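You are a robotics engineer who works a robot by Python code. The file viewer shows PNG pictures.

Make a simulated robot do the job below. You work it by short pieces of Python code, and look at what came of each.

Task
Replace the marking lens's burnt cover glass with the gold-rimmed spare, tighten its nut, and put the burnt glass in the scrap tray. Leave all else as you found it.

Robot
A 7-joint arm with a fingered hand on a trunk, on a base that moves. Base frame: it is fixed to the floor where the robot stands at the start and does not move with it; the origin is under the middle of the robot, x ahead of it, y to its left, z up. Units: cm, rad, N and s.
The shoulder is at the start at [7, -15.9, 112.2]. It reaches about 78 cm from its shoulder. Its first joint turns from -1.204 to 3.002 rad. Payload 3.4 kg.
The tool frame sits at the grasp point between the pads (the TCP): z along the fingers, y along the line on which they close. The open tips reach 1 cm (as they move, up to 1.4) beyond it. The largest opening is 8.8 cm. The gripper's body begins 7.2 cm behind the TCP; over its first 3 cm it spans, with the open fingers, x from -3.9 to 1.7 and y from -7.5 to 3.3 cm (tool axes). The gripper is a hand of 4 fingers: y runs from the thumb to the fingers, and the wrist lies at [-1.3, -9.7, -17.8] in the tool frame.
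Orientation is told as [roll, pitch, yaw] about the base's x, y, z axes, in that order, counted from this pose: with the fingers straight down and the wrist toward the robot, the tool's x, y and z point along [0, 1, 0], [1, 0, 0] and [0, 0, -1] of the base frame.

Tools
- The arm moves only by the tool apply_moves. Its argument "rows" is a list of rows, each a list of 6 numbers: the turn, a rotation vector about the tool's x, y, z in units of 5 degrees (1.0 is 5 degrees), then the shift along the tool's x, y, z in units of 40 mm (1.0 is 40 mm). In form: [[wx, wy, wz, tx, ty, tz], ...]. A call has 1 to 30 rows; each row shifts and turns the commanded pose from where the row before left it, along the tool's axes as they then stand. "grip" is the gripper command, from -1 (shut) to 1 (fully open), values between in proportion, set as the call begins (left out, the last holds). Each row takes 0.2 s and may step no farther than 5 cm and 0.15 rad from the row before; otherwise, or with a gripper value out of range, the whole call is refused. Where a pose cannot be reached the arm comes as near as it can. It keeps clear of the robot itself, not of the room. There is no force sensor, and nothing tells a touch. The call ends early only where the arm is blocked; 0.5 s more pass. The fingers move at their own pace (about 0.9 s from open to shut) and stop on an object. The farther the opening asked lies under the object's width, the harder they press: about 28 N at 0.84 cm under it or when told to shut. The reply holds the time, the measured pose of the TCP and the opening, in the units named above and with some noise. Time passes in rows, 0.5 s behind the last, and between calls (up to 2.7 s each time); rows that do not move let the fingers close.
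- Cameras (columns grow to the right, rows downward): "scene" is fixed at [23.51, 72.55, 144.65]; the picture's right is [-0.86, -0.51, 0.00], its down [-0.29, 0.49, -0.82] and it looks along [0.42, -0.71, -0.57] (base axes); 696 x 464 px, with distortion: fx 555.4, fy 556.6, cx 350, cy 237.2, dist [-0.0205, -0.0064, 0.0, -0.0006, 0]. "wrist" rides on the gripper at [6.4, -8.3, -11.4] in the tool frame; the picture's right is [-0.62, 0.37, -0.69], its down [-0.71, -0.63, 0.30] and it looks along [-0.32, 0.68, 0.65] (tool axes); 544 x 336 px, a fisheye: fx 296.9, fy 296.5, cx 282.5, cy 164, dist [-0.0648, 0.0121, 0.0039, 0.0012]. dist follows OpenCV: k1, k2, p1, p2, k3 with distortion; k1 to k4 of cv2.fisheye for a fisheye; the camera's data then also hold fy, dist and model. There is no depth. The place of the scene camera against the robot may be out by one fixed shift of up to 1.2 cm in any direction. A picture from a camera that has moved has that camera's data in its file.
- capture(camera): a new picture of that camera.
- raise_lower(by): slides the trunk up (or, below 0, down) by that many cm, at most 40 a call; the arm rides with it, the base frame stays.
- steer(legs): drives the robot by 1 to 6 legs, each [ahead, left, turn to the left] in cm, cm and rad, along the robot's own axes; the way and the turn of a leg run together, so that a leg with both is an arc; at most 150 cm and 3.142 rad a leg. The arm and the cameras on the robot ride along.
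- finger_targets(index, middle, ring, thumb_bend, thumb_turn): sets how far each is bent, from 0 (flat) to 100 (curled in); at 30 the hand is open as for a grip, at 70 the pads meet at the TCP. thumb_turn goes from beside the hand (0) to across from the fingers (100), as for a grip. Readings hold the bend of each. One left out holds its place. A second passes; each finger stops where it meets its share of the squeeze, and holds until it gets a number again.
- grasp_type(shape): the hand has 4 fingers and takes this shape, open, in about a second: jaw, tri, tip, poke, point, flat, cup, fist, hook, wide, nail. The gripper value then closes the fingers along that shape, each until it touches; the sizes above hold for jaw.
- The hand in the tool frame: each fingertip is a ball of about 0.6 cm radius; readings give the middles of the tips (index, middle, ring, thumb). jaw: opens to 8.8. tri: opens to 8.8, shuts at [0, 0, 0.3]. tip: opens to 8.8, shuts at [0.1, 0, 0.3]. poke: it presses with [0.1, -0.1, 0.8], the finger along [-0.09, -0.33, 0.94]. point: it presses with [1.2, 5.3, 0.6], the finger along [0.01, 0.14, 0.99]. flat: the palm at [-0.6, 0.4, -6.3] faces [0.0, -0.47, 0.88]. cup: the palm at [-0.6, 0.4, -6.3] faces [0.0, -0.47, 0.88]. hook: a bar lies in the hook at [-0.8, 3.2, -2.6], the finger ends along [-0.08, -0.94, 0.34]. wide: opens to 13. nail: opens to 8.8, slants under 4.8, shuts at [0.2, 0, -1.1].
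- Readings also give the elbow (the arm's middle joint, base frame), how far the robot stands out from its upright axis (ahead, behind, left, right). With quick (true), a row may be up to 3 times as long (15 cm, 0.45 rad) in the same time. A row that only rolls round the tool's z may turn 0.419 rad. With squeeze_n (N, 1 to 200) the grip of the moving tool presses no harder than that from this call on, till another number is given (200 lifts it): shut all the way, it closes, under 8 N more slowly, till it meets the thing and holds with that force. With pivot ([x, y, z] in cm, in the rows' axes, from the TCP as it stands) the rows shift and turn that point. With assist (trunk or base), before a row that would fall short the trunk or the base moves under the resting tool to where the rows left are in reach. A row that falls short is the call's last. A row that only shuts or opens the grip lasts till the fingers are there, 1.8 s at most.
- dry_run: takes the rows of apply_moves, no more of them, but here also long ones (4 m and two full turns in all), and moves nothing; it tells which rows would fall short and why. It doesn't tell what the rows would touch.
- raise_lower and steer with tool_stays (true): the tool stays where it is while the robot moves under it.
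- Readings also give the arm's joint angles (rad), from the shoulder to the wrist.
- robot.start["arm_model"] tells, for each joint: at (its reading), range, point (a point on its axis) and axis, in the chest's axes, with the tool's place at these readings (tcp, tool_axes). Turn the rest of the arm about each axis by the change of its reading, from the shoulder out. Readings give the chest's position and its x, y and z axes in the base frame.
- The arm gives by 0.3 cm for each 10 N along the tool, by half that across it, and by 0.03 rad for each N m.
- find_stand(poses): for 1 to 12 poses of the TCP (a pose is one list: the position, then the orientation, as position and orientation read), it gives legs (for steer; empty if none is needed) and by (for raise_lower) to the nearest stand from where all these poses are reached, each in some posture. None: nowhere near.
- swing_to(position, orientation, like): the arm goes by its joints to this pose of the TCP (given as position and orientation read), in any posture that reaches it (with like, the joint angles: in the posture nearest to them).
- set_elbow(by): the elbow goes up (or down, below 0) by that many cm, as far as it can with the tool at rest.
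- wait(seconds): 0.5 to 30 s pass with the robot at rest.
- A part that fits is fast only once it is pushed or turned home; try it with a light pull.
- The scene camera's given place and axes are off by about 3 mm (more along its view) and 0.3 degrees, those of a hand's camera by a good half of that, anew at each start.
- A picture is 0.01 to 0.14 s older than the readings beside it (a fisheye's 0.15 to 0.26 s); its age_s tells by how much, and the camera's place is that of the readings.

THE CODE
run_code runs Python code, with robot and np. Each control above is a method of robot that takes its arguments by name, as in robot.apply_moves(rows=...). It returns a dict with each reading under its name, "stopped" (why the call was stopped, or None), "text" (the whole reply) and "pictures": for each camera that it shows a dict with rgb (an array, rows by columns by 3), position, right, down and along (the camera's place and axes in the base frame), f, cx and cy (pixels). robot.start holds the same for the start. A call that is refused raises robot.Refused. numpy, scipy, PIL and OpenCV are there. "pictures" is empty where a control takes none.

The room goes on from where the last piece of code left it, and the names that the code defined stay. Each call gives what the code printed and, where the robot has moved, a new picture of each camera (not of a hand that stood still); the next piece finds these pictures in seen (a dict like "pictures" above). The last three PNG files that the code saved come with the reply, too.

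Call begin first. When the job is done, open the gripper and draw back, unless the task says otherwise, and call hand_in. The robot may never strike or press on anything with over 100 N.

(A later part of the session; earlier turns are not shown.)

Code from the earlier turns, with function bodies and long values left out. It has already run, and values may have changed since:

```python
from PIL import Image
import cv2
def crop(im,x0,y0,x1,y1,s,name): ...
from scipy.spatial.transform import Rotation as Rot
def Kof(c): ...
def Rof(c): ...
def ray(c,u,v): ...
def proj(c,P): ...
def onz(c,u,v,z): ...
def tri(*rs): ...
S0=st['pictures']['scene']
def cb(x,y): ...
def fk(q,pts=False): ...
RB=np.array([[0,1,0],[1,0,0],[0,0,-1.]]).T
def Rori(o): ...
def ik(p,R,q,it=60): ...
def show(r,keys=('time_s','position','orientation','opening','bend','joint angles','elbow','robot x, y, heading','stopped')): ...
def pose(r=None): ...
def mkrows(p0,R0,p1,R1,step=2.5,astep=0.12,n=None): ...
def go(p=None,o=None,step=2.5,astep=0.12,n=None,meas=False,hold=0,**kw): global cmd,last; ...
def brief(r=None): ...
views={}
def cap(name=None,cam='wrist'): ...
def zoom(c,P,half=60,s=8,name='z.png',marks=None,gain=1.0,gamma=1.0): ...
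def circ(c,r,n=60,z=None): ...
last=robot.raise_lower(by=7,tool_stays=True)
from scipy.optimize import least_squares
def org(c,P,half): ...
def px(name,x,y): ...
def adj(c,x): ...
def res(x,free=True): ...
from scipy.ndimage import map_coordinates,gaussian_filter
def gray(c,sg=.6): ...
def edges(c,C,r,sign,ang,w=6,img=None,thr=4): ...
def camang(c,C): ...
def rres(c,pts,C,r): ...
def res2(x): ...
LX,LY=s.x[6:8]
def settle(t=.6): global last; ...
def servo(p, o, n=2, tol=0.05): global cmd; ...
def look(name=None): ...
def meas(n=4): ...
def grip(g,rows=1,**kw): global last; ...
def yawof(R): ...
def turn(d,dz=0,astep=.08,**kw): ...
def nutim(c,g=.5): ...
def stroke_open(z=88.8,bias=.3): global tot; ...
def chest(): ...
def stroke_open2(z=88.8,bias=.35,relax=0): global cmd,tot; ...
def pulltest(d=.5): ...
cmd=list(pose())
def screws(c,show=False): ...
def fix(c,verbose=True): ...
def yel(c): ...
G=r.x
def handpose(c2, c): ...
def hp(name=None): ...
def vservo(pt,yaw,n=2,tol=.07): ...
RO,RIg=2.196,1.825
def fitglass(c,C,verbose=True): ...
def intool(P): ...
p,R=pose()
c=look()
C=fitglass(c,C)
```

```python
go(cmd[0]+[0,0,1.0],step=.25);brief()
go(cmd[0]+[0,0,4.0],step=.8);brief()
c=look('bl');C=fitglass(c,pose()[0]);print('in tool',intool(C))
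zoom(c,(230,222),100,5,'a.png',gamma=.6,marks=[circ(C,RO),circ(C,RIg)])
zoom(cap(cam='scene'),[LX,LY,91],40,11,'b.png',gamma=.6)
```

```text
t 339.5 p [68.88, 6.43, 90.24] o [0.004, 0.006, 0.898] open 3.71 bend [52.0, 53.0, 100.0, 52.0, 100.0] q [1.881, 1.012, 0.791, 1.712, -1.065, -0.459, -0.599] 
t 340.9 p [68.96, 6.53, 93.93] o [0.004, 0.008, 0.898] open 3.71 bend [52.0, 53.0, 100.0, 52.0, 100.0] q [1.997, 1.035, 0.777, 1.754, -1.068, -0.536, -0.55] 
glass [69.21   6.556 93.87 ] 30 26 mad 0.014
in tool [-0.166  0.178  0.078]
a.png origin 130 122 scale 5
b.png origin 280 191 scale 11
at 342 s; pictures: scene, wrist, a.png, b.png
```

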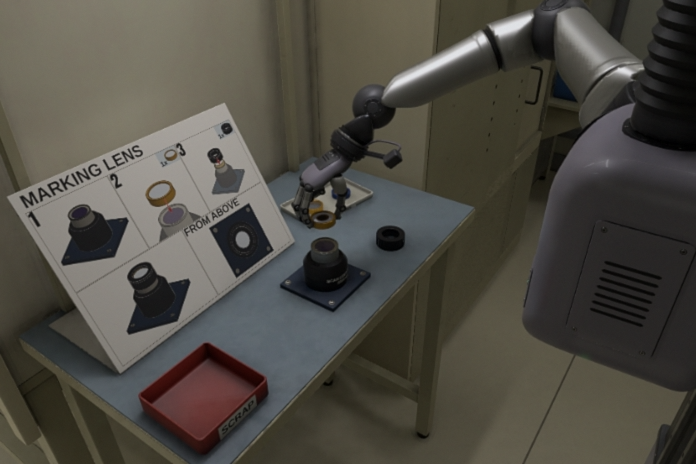

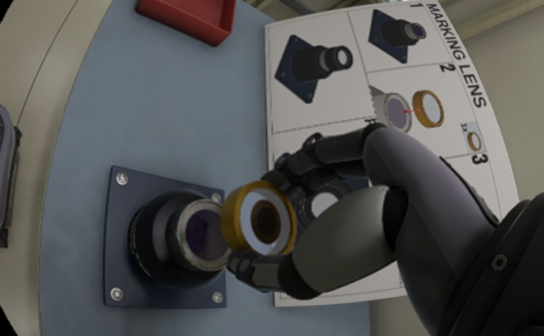

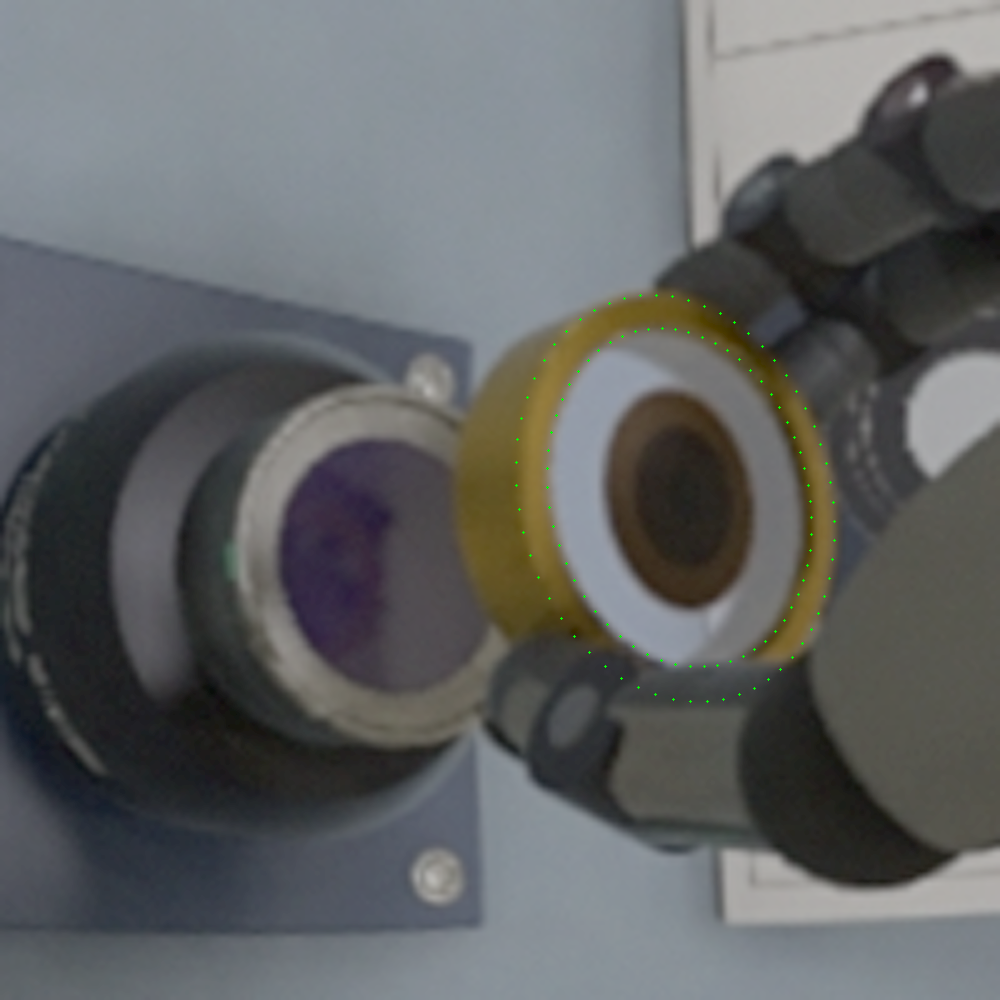

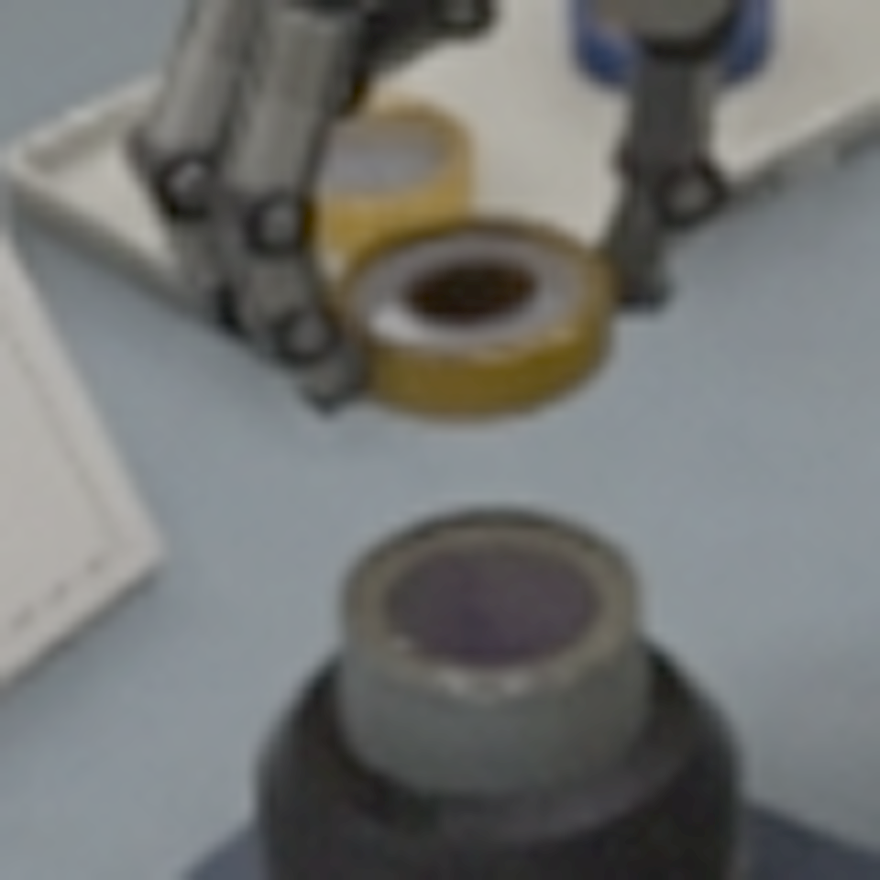

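```python
go([67,20,95],0.9,step=1.8);go([68.5,38.2,91],1.1,step=1.8);brief()
c=look('sc0');C=fitglass(c,pose()[0]);print('in tool',intool(C))
Image.fromarray(cv2.resize((255*(c['rgb']/255.)**.7).astype(np.uint8),None,fx=2.5,fy=2.5,interpolation=cv2.INTER_CUBIC)).save('a.png')
```

```text
t 347.1 p [68.41, 38.28, 90.92] o [0.001, -0.002, 1.099] open 3.6 bend [53.0, 54.0, 100.0, 54.0, 100.0] q [1.824, 0.11, 0.867, 1.477, -1.295, -0.311, 0.145] 
glass [68.542 38.263 90.944] 26 22 mad 0.018
in tool [-0.116  0.063 -0.024]
at 348 s; pictures: scene, wrist, a.png
```

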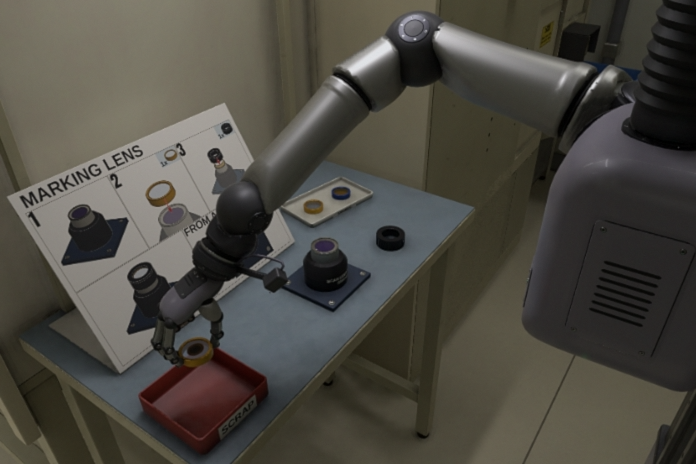

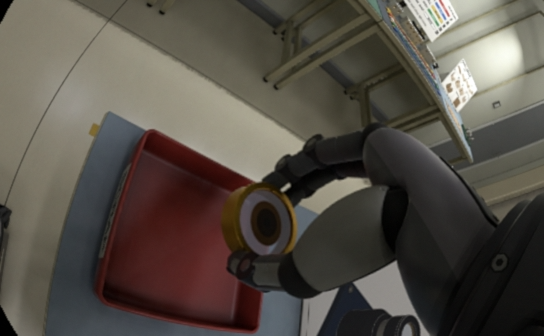

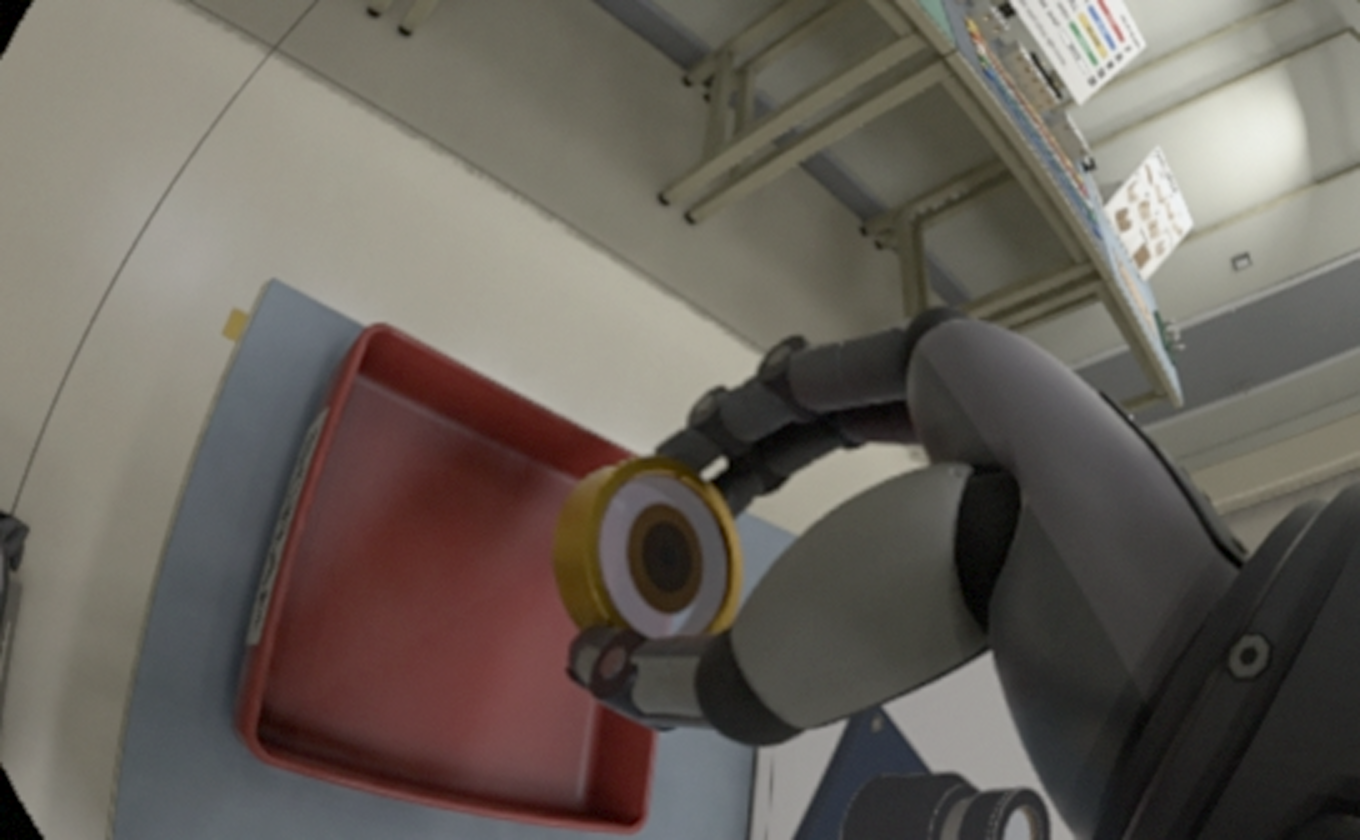

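```python
c=views['sc0'];S1=dict(S0);S1['position']=S0['position']+np.array([.5,.3,0])
pp=[]
for (u,v),(a,b) in [((372,324),(200,440)),((248,745),(267,379)),((643,828),(207,343))]:
    P,e=tri(ray(c,u/2.5-.3,v/2.5-.3),ray(S1,a,b));print(P,e);pp.append(P)
print('floor',onz(c,358/2.5,375/2.5,80.2),onz(c,583/2.5,812/2.5,80.2),(pp[0]+pp[2])/2)
ctr=(pp[0]+pp[2])/2
go([ctr[0],ctr[1],83],1.1,step=1.2,hold=1);brief()
c=look();C=fitglass(c,pose()[0]);print('in tool',intool(C))
zoom(cap(cam='scene'),[ctr[0],ctr[1],83],70,6,'b.png',gamma=.6)
```

```text
[63.013 45.111 82.922] [0.04, 0.04]
[62.059 32.458 82.675] [0.02, 0.02]
[74.791 31.442 82.682] [0.27, 0.27]
floor [63.634 44.64  80.2  ] [74.436 31.642 80.2  ] [68.902 38.277 82.802]
t 349.5 p [68.82, 38.31, 82.95] o [0.001, -0.002, 1.099] open 3.6 bend [53.0, 54.0, 100.0, 54.0, 100.0] q [1.632, 0.031, 0.794, 1.302, -1.314, -0.208, 0.093] 
glass [68.792 38.361 82.887] 24 22 mad 0.013
in tool [0.035 0.028 0.063]
b.png origin 129 315 scale 6
at 350 s; pictures: scene, wrist, b.png
```

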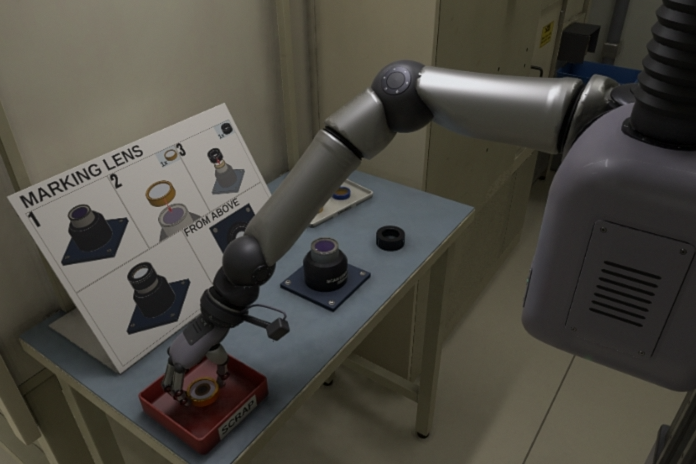

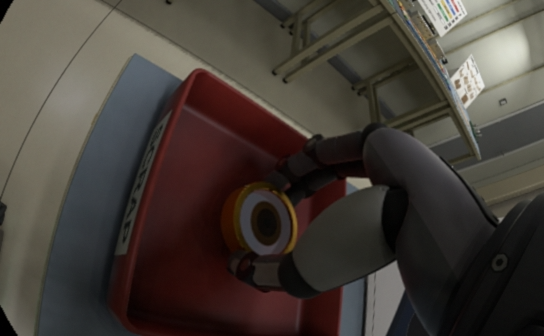

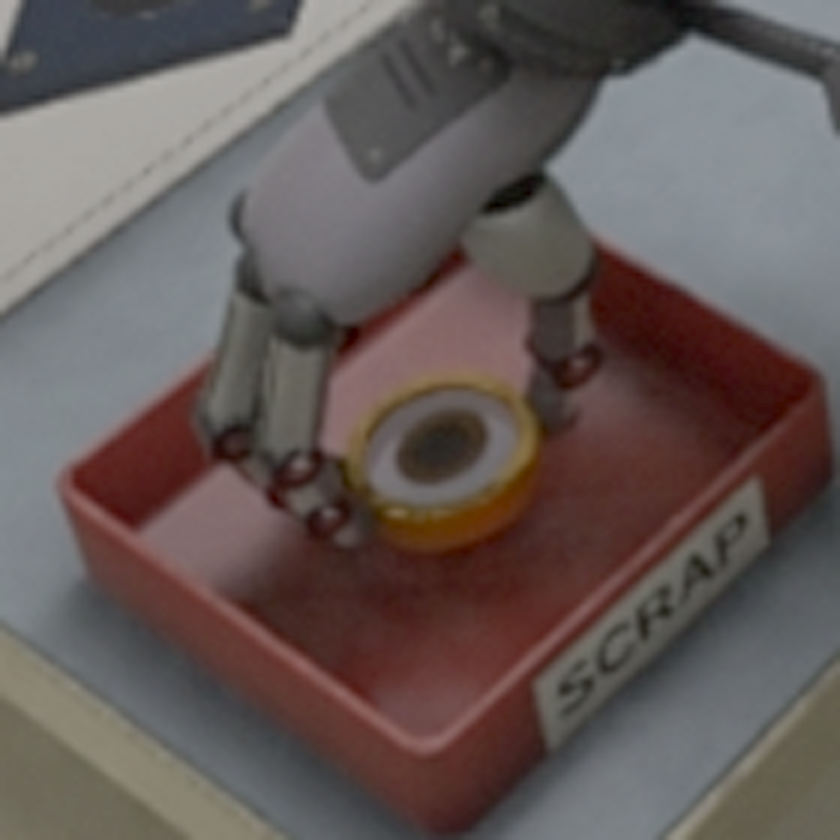

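```python
ims=[]
for i,d in enumerate([.7,.3,.25,.2]):
    go(cmd[0]-[0,0,d],hold=1);c=look();C=fitglass(c,pose()[0],False);print(round(cmd[0][2],2),last['position'],chest(),last['opening'],'in tool',intool(C),C)
    ims.append(np.vstack([zoom(cap(cam='scene'),[ctr[0],ctr[1],81.5],30,7,None,gamma=.6),zoom(c,(255,222),70,3,None,gamma=.6)]))
Image.fromarray(np.hstack(ims)).save('a.png')
```

```text
82.3 [68.89, 38.19, 82.18] (-0.001, 0.0004) 3.6 in tool [0.021 0.148 0.046] [68.939 38.332 82.134]
82.0 [68.94, 38.33, 81.91] (-0.001, 0.0004) 3.58 in tool [0.042 0.093 0.116] [68.945 38.432 81.794]
81.75 [68.95, 38.47, 81.63] (-0.001, 0.0004) 3.58 in tool [-0.069  0.086 -0.023] [69.05  38.515 81.653]
81.55 [68.97, 38.27, 81.38] (-0.0008, 0.0004) 3.58 in tool [-0.022  0.068 -0.057] [69.021 38.321 81.437]
at 355 s; pictures: scene, wrist, a.png
```

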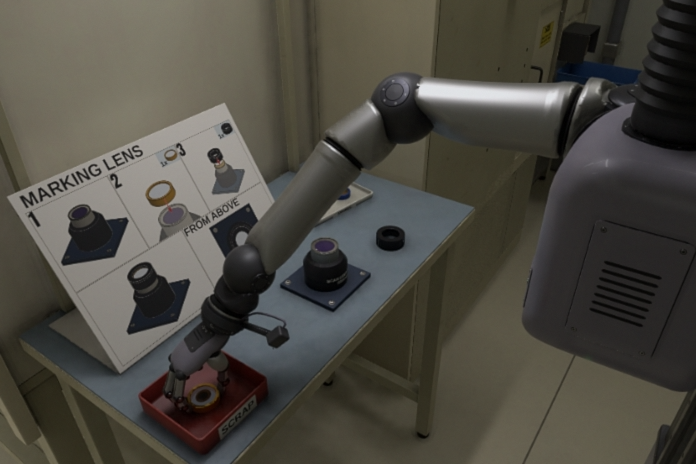

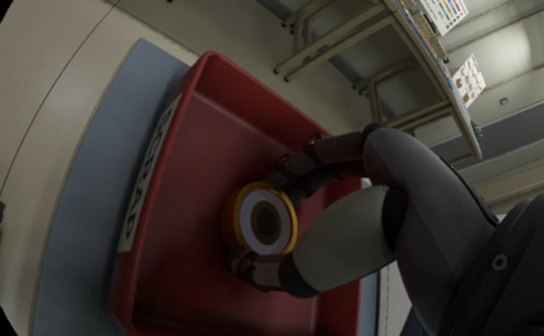

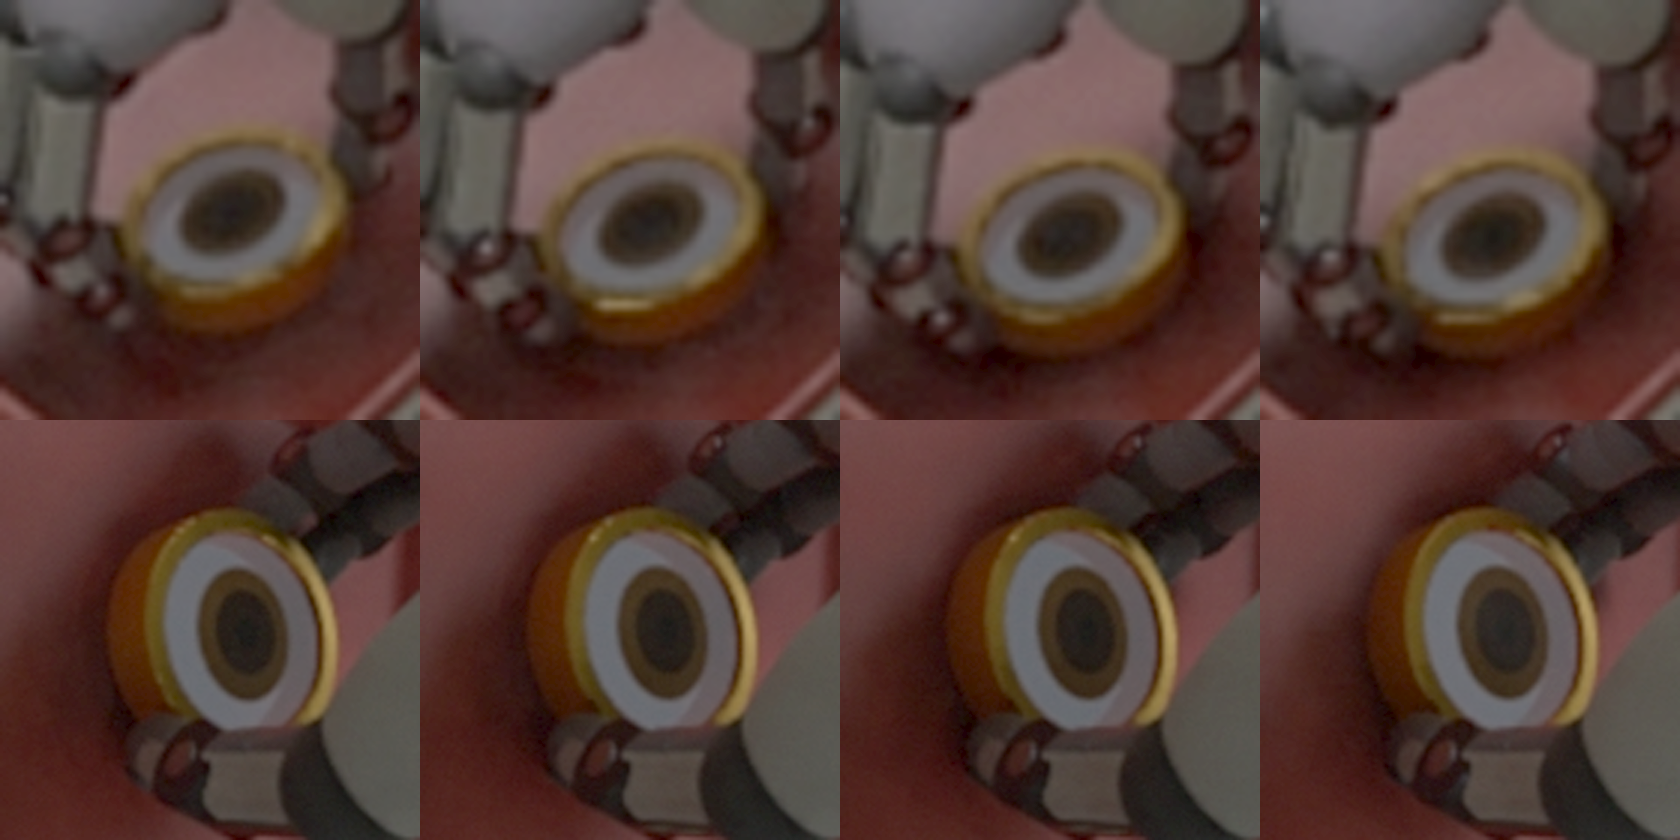

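```python
grip(0.25,rows=4)
c=look();a1=zoom(c,(255,222),70,5,None,gamma=.6)
go(cmd[0]+[0,0,3],step=1);go([68.5,37,93],1.1,grip=0.5)
c=look();a2=zoom(c,[ctr[0],ctr[1],81],70,5,None,gamma=.6);C=fitglass(c,[69,38.3,81.4])
Image.fromarray(np.hstack([a1,a2])).save('b.png')
go([66,15,98],0.9);go([70,-10,97],0.6);brief()
go([81,-14,92],0.3,step=2);brief();print(last['text'])
c=look('sp0')
zoom(c,[84.8,-13,81],80,6,'a.png',gamma=.7)
```

```text
grip 0.25 open 5.6 [45.0, 44.0, 95.0, 44.0, 100.0] [[0.81, 3.34, 0.33], [-0.72, 3.37, 0.3], [-2.06, -0.57, -4.69], [0.06, -3.49, 0.33]] [68.98, 38.27, 81.36] [0.001, -0.002, 1.099] 
glass [69.028 38.257 81.425] 30 30 mad 0.002
t 366.7 p [70.14, -9.83, 96.72] o [0.003, 0.002, 0.599] open 6.64 bend [40.0, 40.0, 95.0, 40.0, 99.0] q [2.164, 1.272, 0.689, 1.518, -0.972, -0.726, -0.686] 
t 368.6 p [81.13, -13.83, 91.9] o [0.003, 0.006, 0.303] open 6.64 bend [40.0, 40.0, 95.0, 40.0, 99.0] q [1.691, 0.85, 0.867, 0.808, -0.607, -0.667, -0.752] 
time_s: 368.6
position: [81.13, -13.83, 91.9]
orientation: [0.003, 0.006, 0.303]
opening: 6.64
shape: tri
bend: [40.0, 40.0, 95.0, 40.0, 99.0]
fingertips: [[0.83, 3.98, 0.29], [-0.72, 3.81, 0.29], [-2.06, -0.57, -4.69], [0.06, -4.0, 0.28]]
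joint angles: [1.691, 0.85, 0.867, 0.808, -0.607, -0.667, -0.752]
elbow: [44.92, -10.89, 119.1]
joints allow a turn about the tool's z of: [1.92, -0.175]
trunk travel left (down, up): [-81.0, 3.0]
robot x, y, heading: [17.9, 24.54, -0.002]
stands out: [69.3, 23.3, 24.8, 48.1]
chest position: [18.18, 24.47, 118.59]
chest axes: [[1.0, 0.0013, -0.0006], [-0.0013, 1.0, 0.0017], [0.0006, -0.0017, 1.0]]
a.png origin 124 131 scale 6
at 369 s; pictures: scene, wrist, b.png, a.png
```

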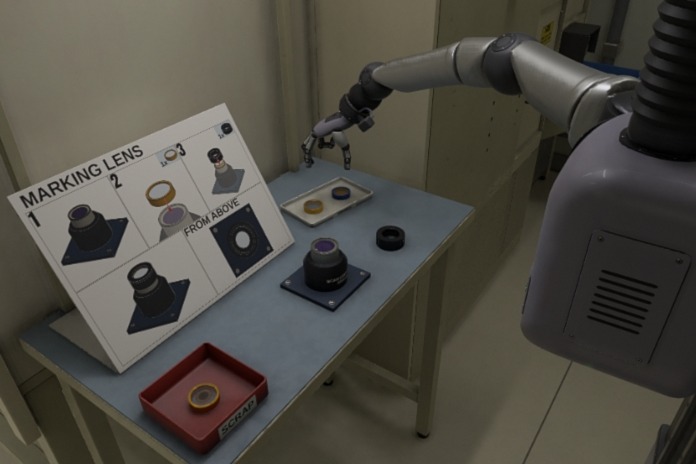

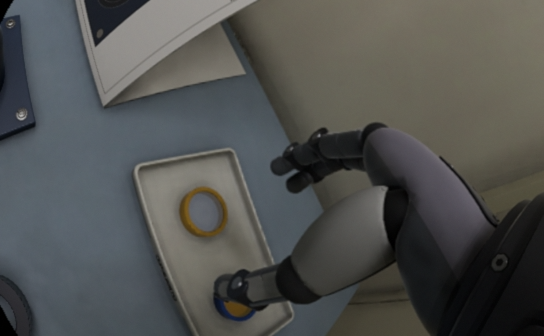

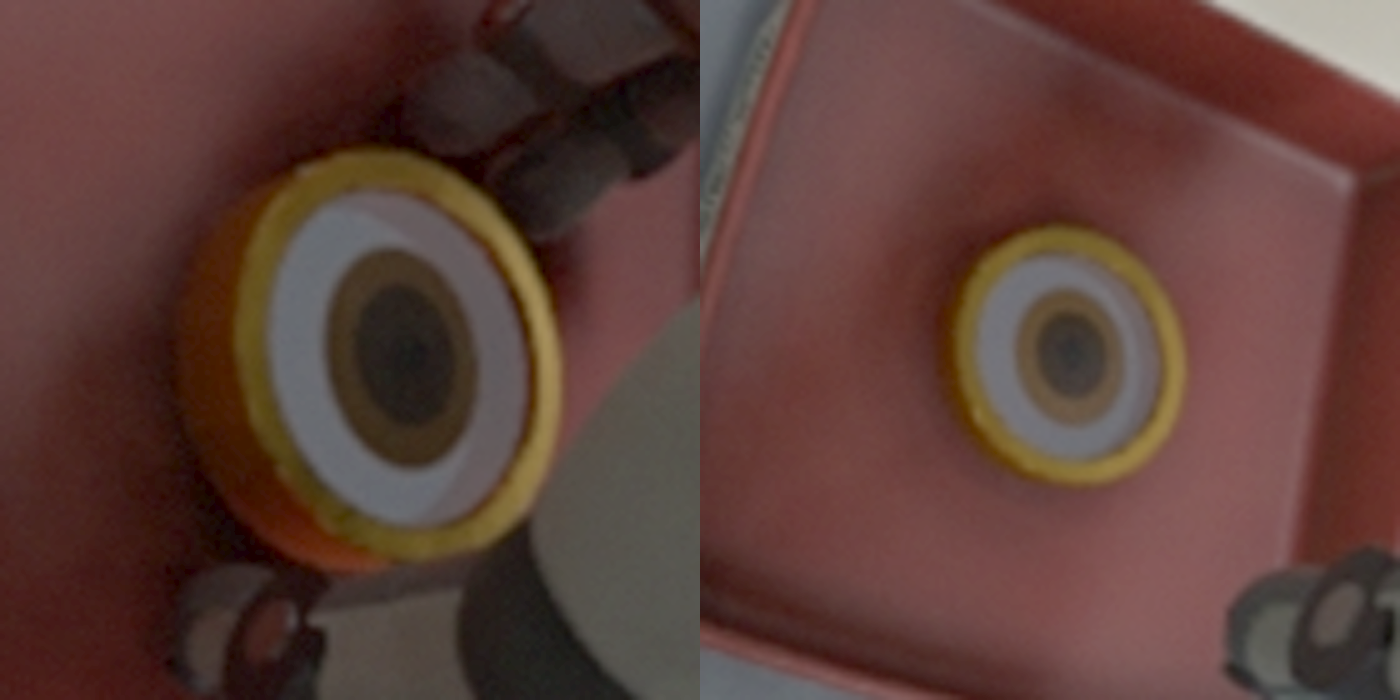

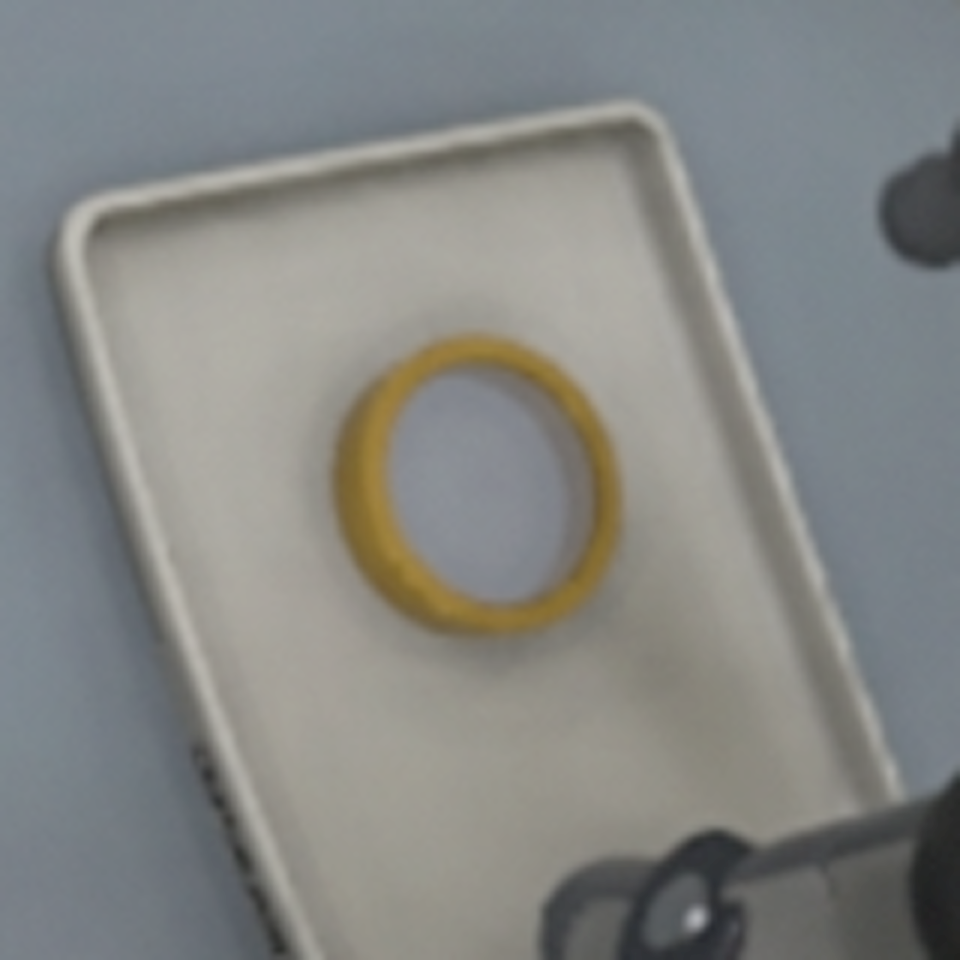

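```python
def frame(n):
    n=n/np.linalg.norm(n);u=np.cross([0,1,0],n);u/=np.linalg.norm(u);return u,np.cross(n,u),n
def circ3(C,n,r,t):
    u,v,n=frame(n);return C+r*(np.cos(t)[:,None]*u+np.sin(t)[:,None]*v)
def edges3(c,C,n,r,sign,ang,img,w=3,thr=5):
    out=[]
    for a in ang:
        p,p2,p3=proj(c,np.r_[circ3(C,n,r,np.array([a,a+.02])),circ3(C,n,r+.05,np.array([a]))]);tt=(p2-p)/np.linalg.norm(p2-p);m=np.array([tt[1],-tt[0]]);m*=np.sign(m@(p3-p))
        s=np.arange(-w,w+.01,.125);Q=p+s[:,None]*m
        v=map_coordinates(img,[Q[:,1],Q[:,0]],order=3);d=np.gradient(v,.125)*sign;k=np.argmax(d)
        if d[k]>thr and 0<k<len(s)-1: out.append(Q[k])
    return np.array(out)
def rres3(c,pts,C,n,r):
    o=[];n=n/np.linalg.norm(n)
    for p in pts:
        O,d=ray(c,*p);P=O+d*((C-O)@n)/(d@n);o.append(np.linalg.norm(P-C)-r)
    return np.array(o)
HG=1.2
def fitglass5(c,C,bottom=True,verbose=True,name=None):
    x=np.r_[C,0,0.];Y=yel(c)
    for it in range(4):
        C=x[:3];n=np.r_[x[3:5],1];n/=np.linalg.norm(n);a=camang(c,C);w=5 if it==0 else 2.5
        e1=edges3(c,C,n,RO,-1,a+np.pi+np.linspace(-1.4,1.4,36),Y,w);e2=edges3(c,C,n,RIg,1,a+np.linspace(-1.5,1.5,36),Y,w)
        e3=edges3(c,C-HG*n,n,RO,-1,a+np.linspace(-1.2,1.2,24),Y,w) if bottom else []
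        def f(x):
            n=np.r_[x[3:5],1];n/=np.linalg.norm(n)
            return np.r_[rres3(c,e1,x[:3],n,RO),rres3(c,e2,x[:3],n,RIg),rres3(c,e3,x[:3]-HG*n,n,RO)]
        r=least_squares(f,x,loss='cauchy',f_scale=.03);x=r.x
    n=np.r_[x[3:5],1];n/=np.linalg.norm(n);t=np.linspace(0,6.28,60)
    if verbose:print('glass5',x[:3],'normal',n,len(e1),len(e2),len(e3),'mad',np.median(abs(r.fun)).round(3))
    im=zoom(c,x[:3],55,8,name,gamma=.7,marks=[circ3(x[:3],n,RO,t),circ3(x[:3],n,RIg,t),circ3(x[:3]-HG*n,n,RO,t)])
    return x[:3],n,im
C,n,i1=fitglass5(views['bl'],[69.21,6.556,93.87]);print('normal in tool',Rori([0,0,.9]).T@n)
C0=fitglass(views['sp0'],[84.9,-13.1,81.4]);C,n,i2=fitglass5(views['sp0'],C0)
Image.fromarray(np.hstack([i1,i2])).save('a.png')
last=robot.steer(legs=[[4,-8,0]],tool_stays=True);print(last['text']);cmd=list(pose())
```

```text
glass5 [69.284  6.576 93.789] normal [-0.006 -0.01   1.   ] 34 30 16 mad 0.013
normal in tool [-0.001 -0.011 -1.   ]
glass [ 84.857 -13.033  81.266] 30 30 mad 0.001
glass5 [ 85.092 -13.08   80.883] normal [-0.036  0.013  0.999] 36 36 21 mad 0.018
time_s: 371.6
position: [81.24, -14.18, 92.03]
orientation: [0.005, 0.0, 0.306]
opening: 6.64
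shape: tri
bend: [40.0, 40.0, 95.0, 40.0, 99.0]
fingertips: [[0.83, 3.98, 0.29], [-0.72, 3.81, 0.29], [-2.06, -0.57, -4.69], [0.06, -4.0, 0.28]]
joint angles: [2.046, 0.883, 0.499, 1.379, -0.864, -0.36, -0.291]
elbow: [46.79, -20.19, 124.63]
trunk travel left (down, up): [-80.6, 3.4]
robot x, y, heading: [21.87, 16.02, 0.001]
stands out: [65.4, 24.3, 25.6, 44.1]
chest position: [22.29, 16.05, 118.34]
chest axes: [[1.0, 0.0013, -0.0008], [-0.0013, 1.0, 0.0019], [0.0008, -0.0019, 1.0]]
at 372 s; pictures: scene, wrist, a.png
```

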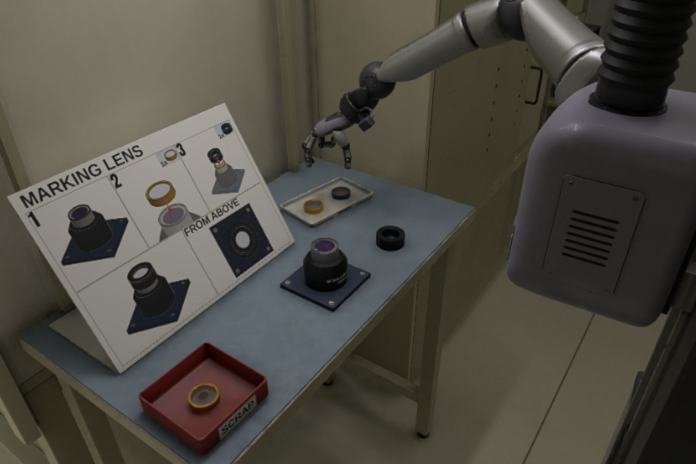

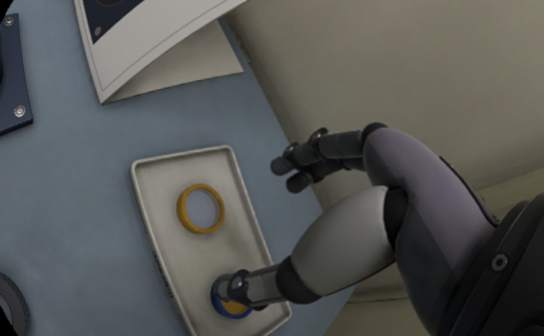

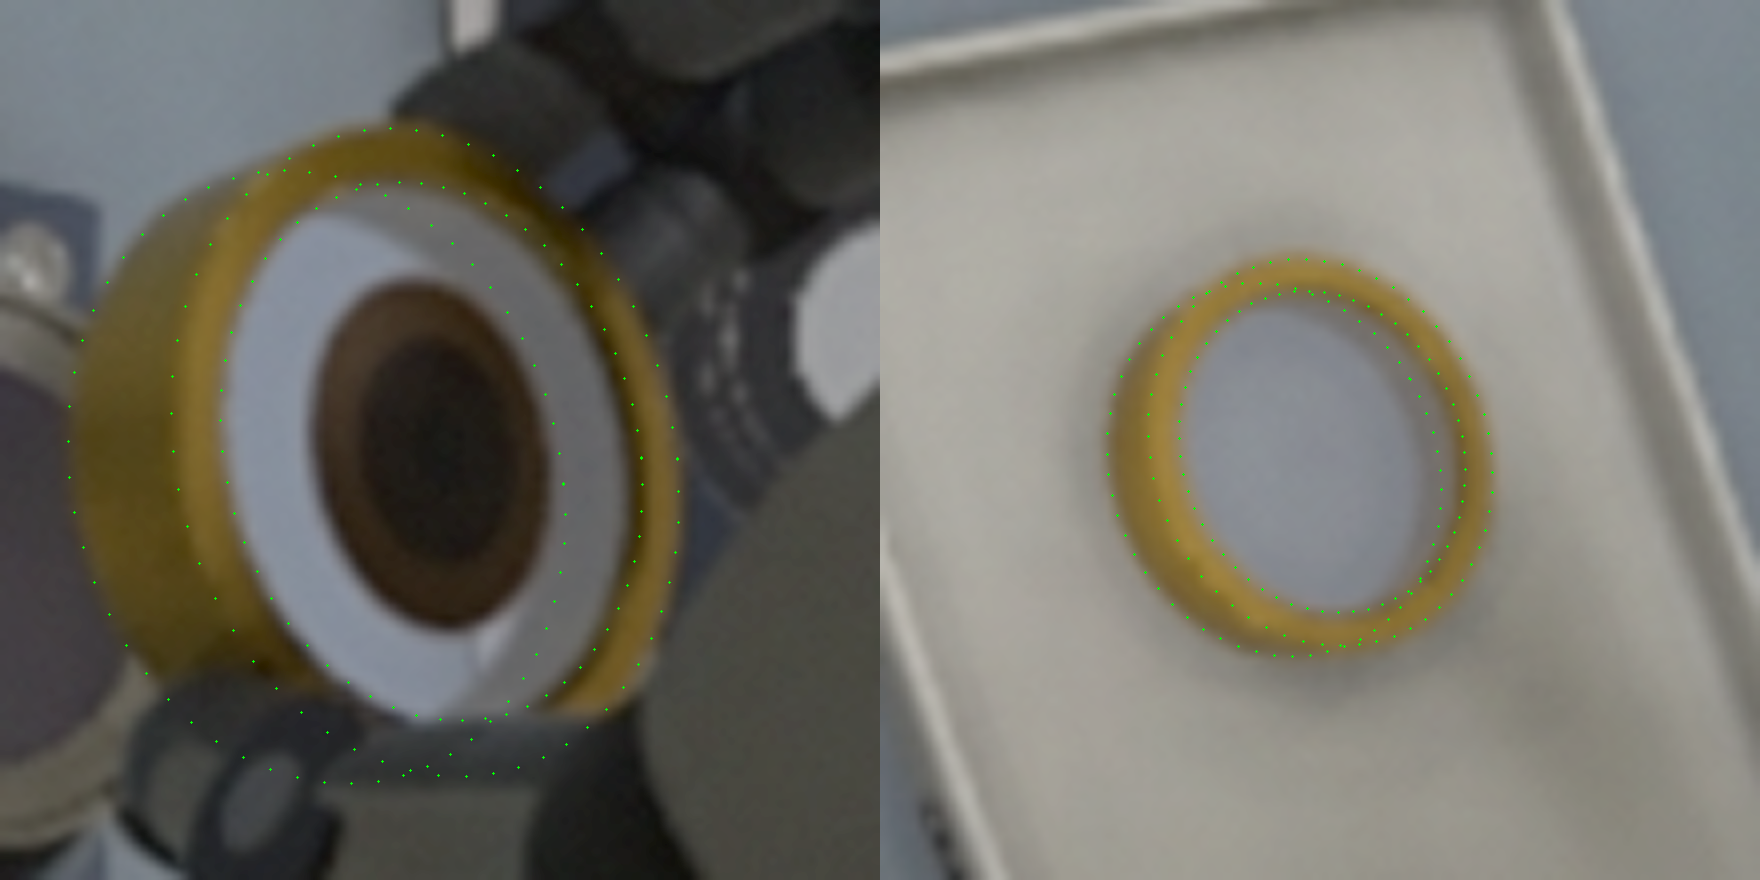

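```python
c=look();C=fitglass(c,[84.9,-13.1,81.4])
go([C[0],C[1],84.5],0.4,step=1.5,grip=0.4);brief()
c=look('sp1');C=fitglass(c,C);print('in tool',intool(C))
p,R=pose();go(cmd[0]+(C-p)*[1,1,0]+[0,0,82.2-p[2]],step=.8)
c=look('sp2');C=fitglass(c,C);print('in tool',intool(C));brief();print(last['fingertips'])
zoom(c,(250,222),90,5,'a.png',gamma=.7,marks=[circ(C,RO),circ(C,RIg)])
zoom(cap(cam='scene'),[85,-13,82],35,11,'b.png',gamma=.7)
```

```text
glass [ 85.021 -13.01   81.17 ] 30 30 mad 0.002
t 374.6 p [84.99, -13.12, 84.55] o [-0.007, 0.002, 0.398] open 6.14 bend [42.0, 42.0, 95.0, 42.0, 99.0] q [1.59, 0.77, 0.86, 0.99, -0.686, -0.428, -0.661] 
glass [ 84.906 -13.144  81.328] 30 30 mad 0.001
in tool [ 0.048 -0.076  3.242]
glass [ 84.85  -13.077  81.566] 30 30 mad 0.001
in tool [-0.028 -0.023  0.734]
t 376.9 p [84.86, -13.04, 82.3] o [-0.003, 0.001, 0.395] open 6.14 bend [42.0, 42.0, 95.0, 42.0, 99.0] q [1.501, 0.745, 0.915, 0.92, -0.648, -0.421, -0.726] 
[[0.7, 3.69, 0.27], [-0.7, 3.69, 0.31], [-2.09, -0.63, -4.56], [0.03, -3.69, 0.28]]
a.png origin 160 132 scale 5
b.png origin 274 166 scale 11
at 377 s; pictures: scene, wrist, a.png, b.png
```

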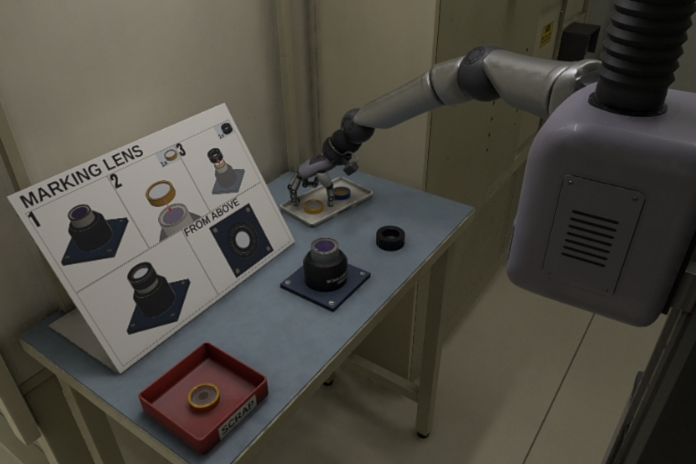

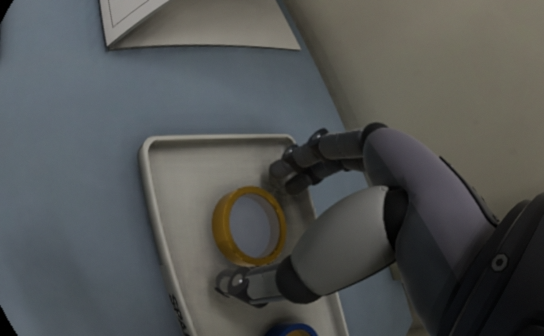

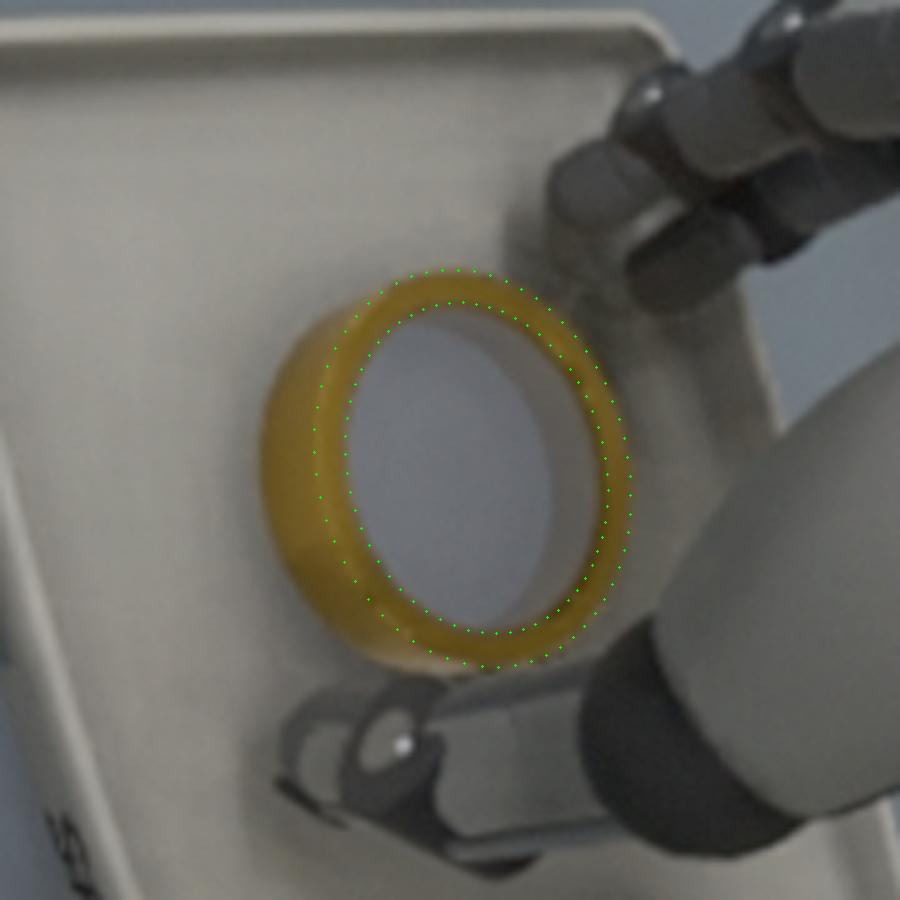

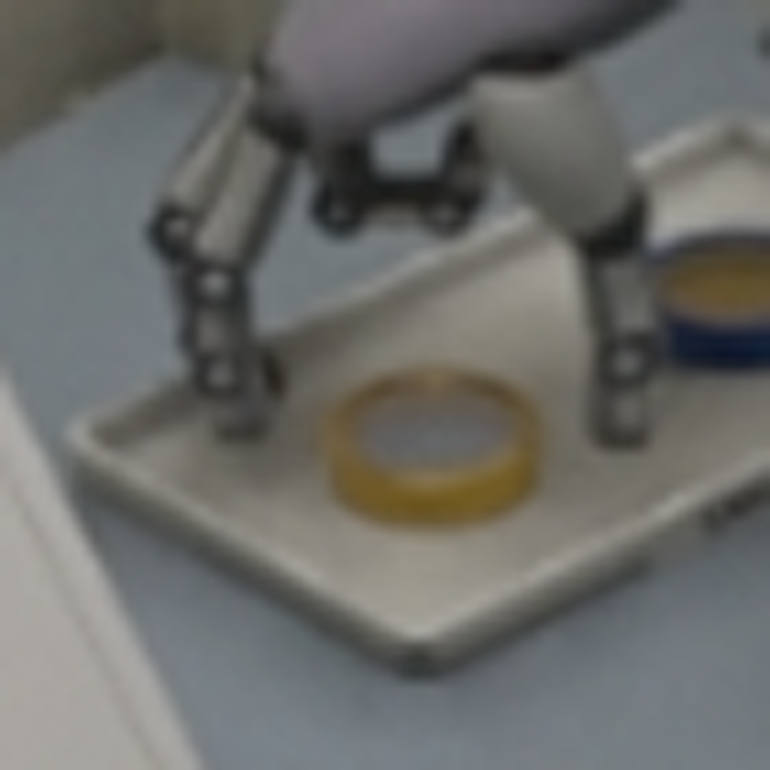

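```python
grip(0.26,rows=2)
p,R=pose();go(cmd[0]+R@np.array([0,-.08,.85]),step=.3,hold=1)
c=look();C=fitglass(c,C);print('in tool',intool(C),chest());brief()
grip(-1,rows=8,squeeze_n=8)
c=look('sp3');C=fitglass(c,C);print('in tool',intool(C));brief()
zoom(c,(250,222),90,5,'a.png',gamma=.7,marks=[circ(C,RO),circ(C,RIg)])
zoom(cap(cam='scene'),[85,-13,82],35,11,'b.png',gamma=.7)
```

```text
grip 0.26 open 5.47 [45.0, 45.0, 95.0, 45.0, 99.0] [[0.71, 3.32, 0.36], [-0.68, 3.41, 0.26], [-2.09, -0.63, -4.56], [0.0, -3.41, 0.2]] [84.87, -13.05, 82.31] [-0.003, 0.001, 0.395] 
glass [ 84.723 -13.079  81.349] 30 30 mad 0.01
in tool [-0.018 -0.135  0.101] (-0.0009, 0.0015)
t 379.4 p [84.84, -13.01, 81.45] o [-0.003, 0.001, 0.395] open 5.4 bend [45.0, 45.0, 95.0, 46.0, 99.0] q [1.47, 0.737, 0.935, 0.892, -0.635, -0.419, -0.752] 
grip -1 open 3.68 [53.0, 53.0, 100.0, 53.0, 100.0] [[0.75, 2.37, 0.26], [-0.82, 2.5, 0.3], [-2.13, -0.49, -5.56], [0.02, -2.6, 0.3]] [84.84, -13.02, 81.47] [-0.003, 0.001, 0.395] 
glass [ 84.63  -13.112  81.374] 28 23 mad 0.012
in tool [-0.004 -0.229  0.096]
t 382.6 p [84.84, -13.02, 81.47] o [-0.003, 0.001, 0.395] open 3.68 bend [53.0, 53.0, 100.0, 53.0, 100.0] q [1.47, 0.737, 0.934, 0.892, -0.635, -0.421, -0.752] 
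a.png origin 160 132 scale 5
b.png origin 274 166 scale 11
at 383 s; pictures: scene, wrist, a.png, b.png
```

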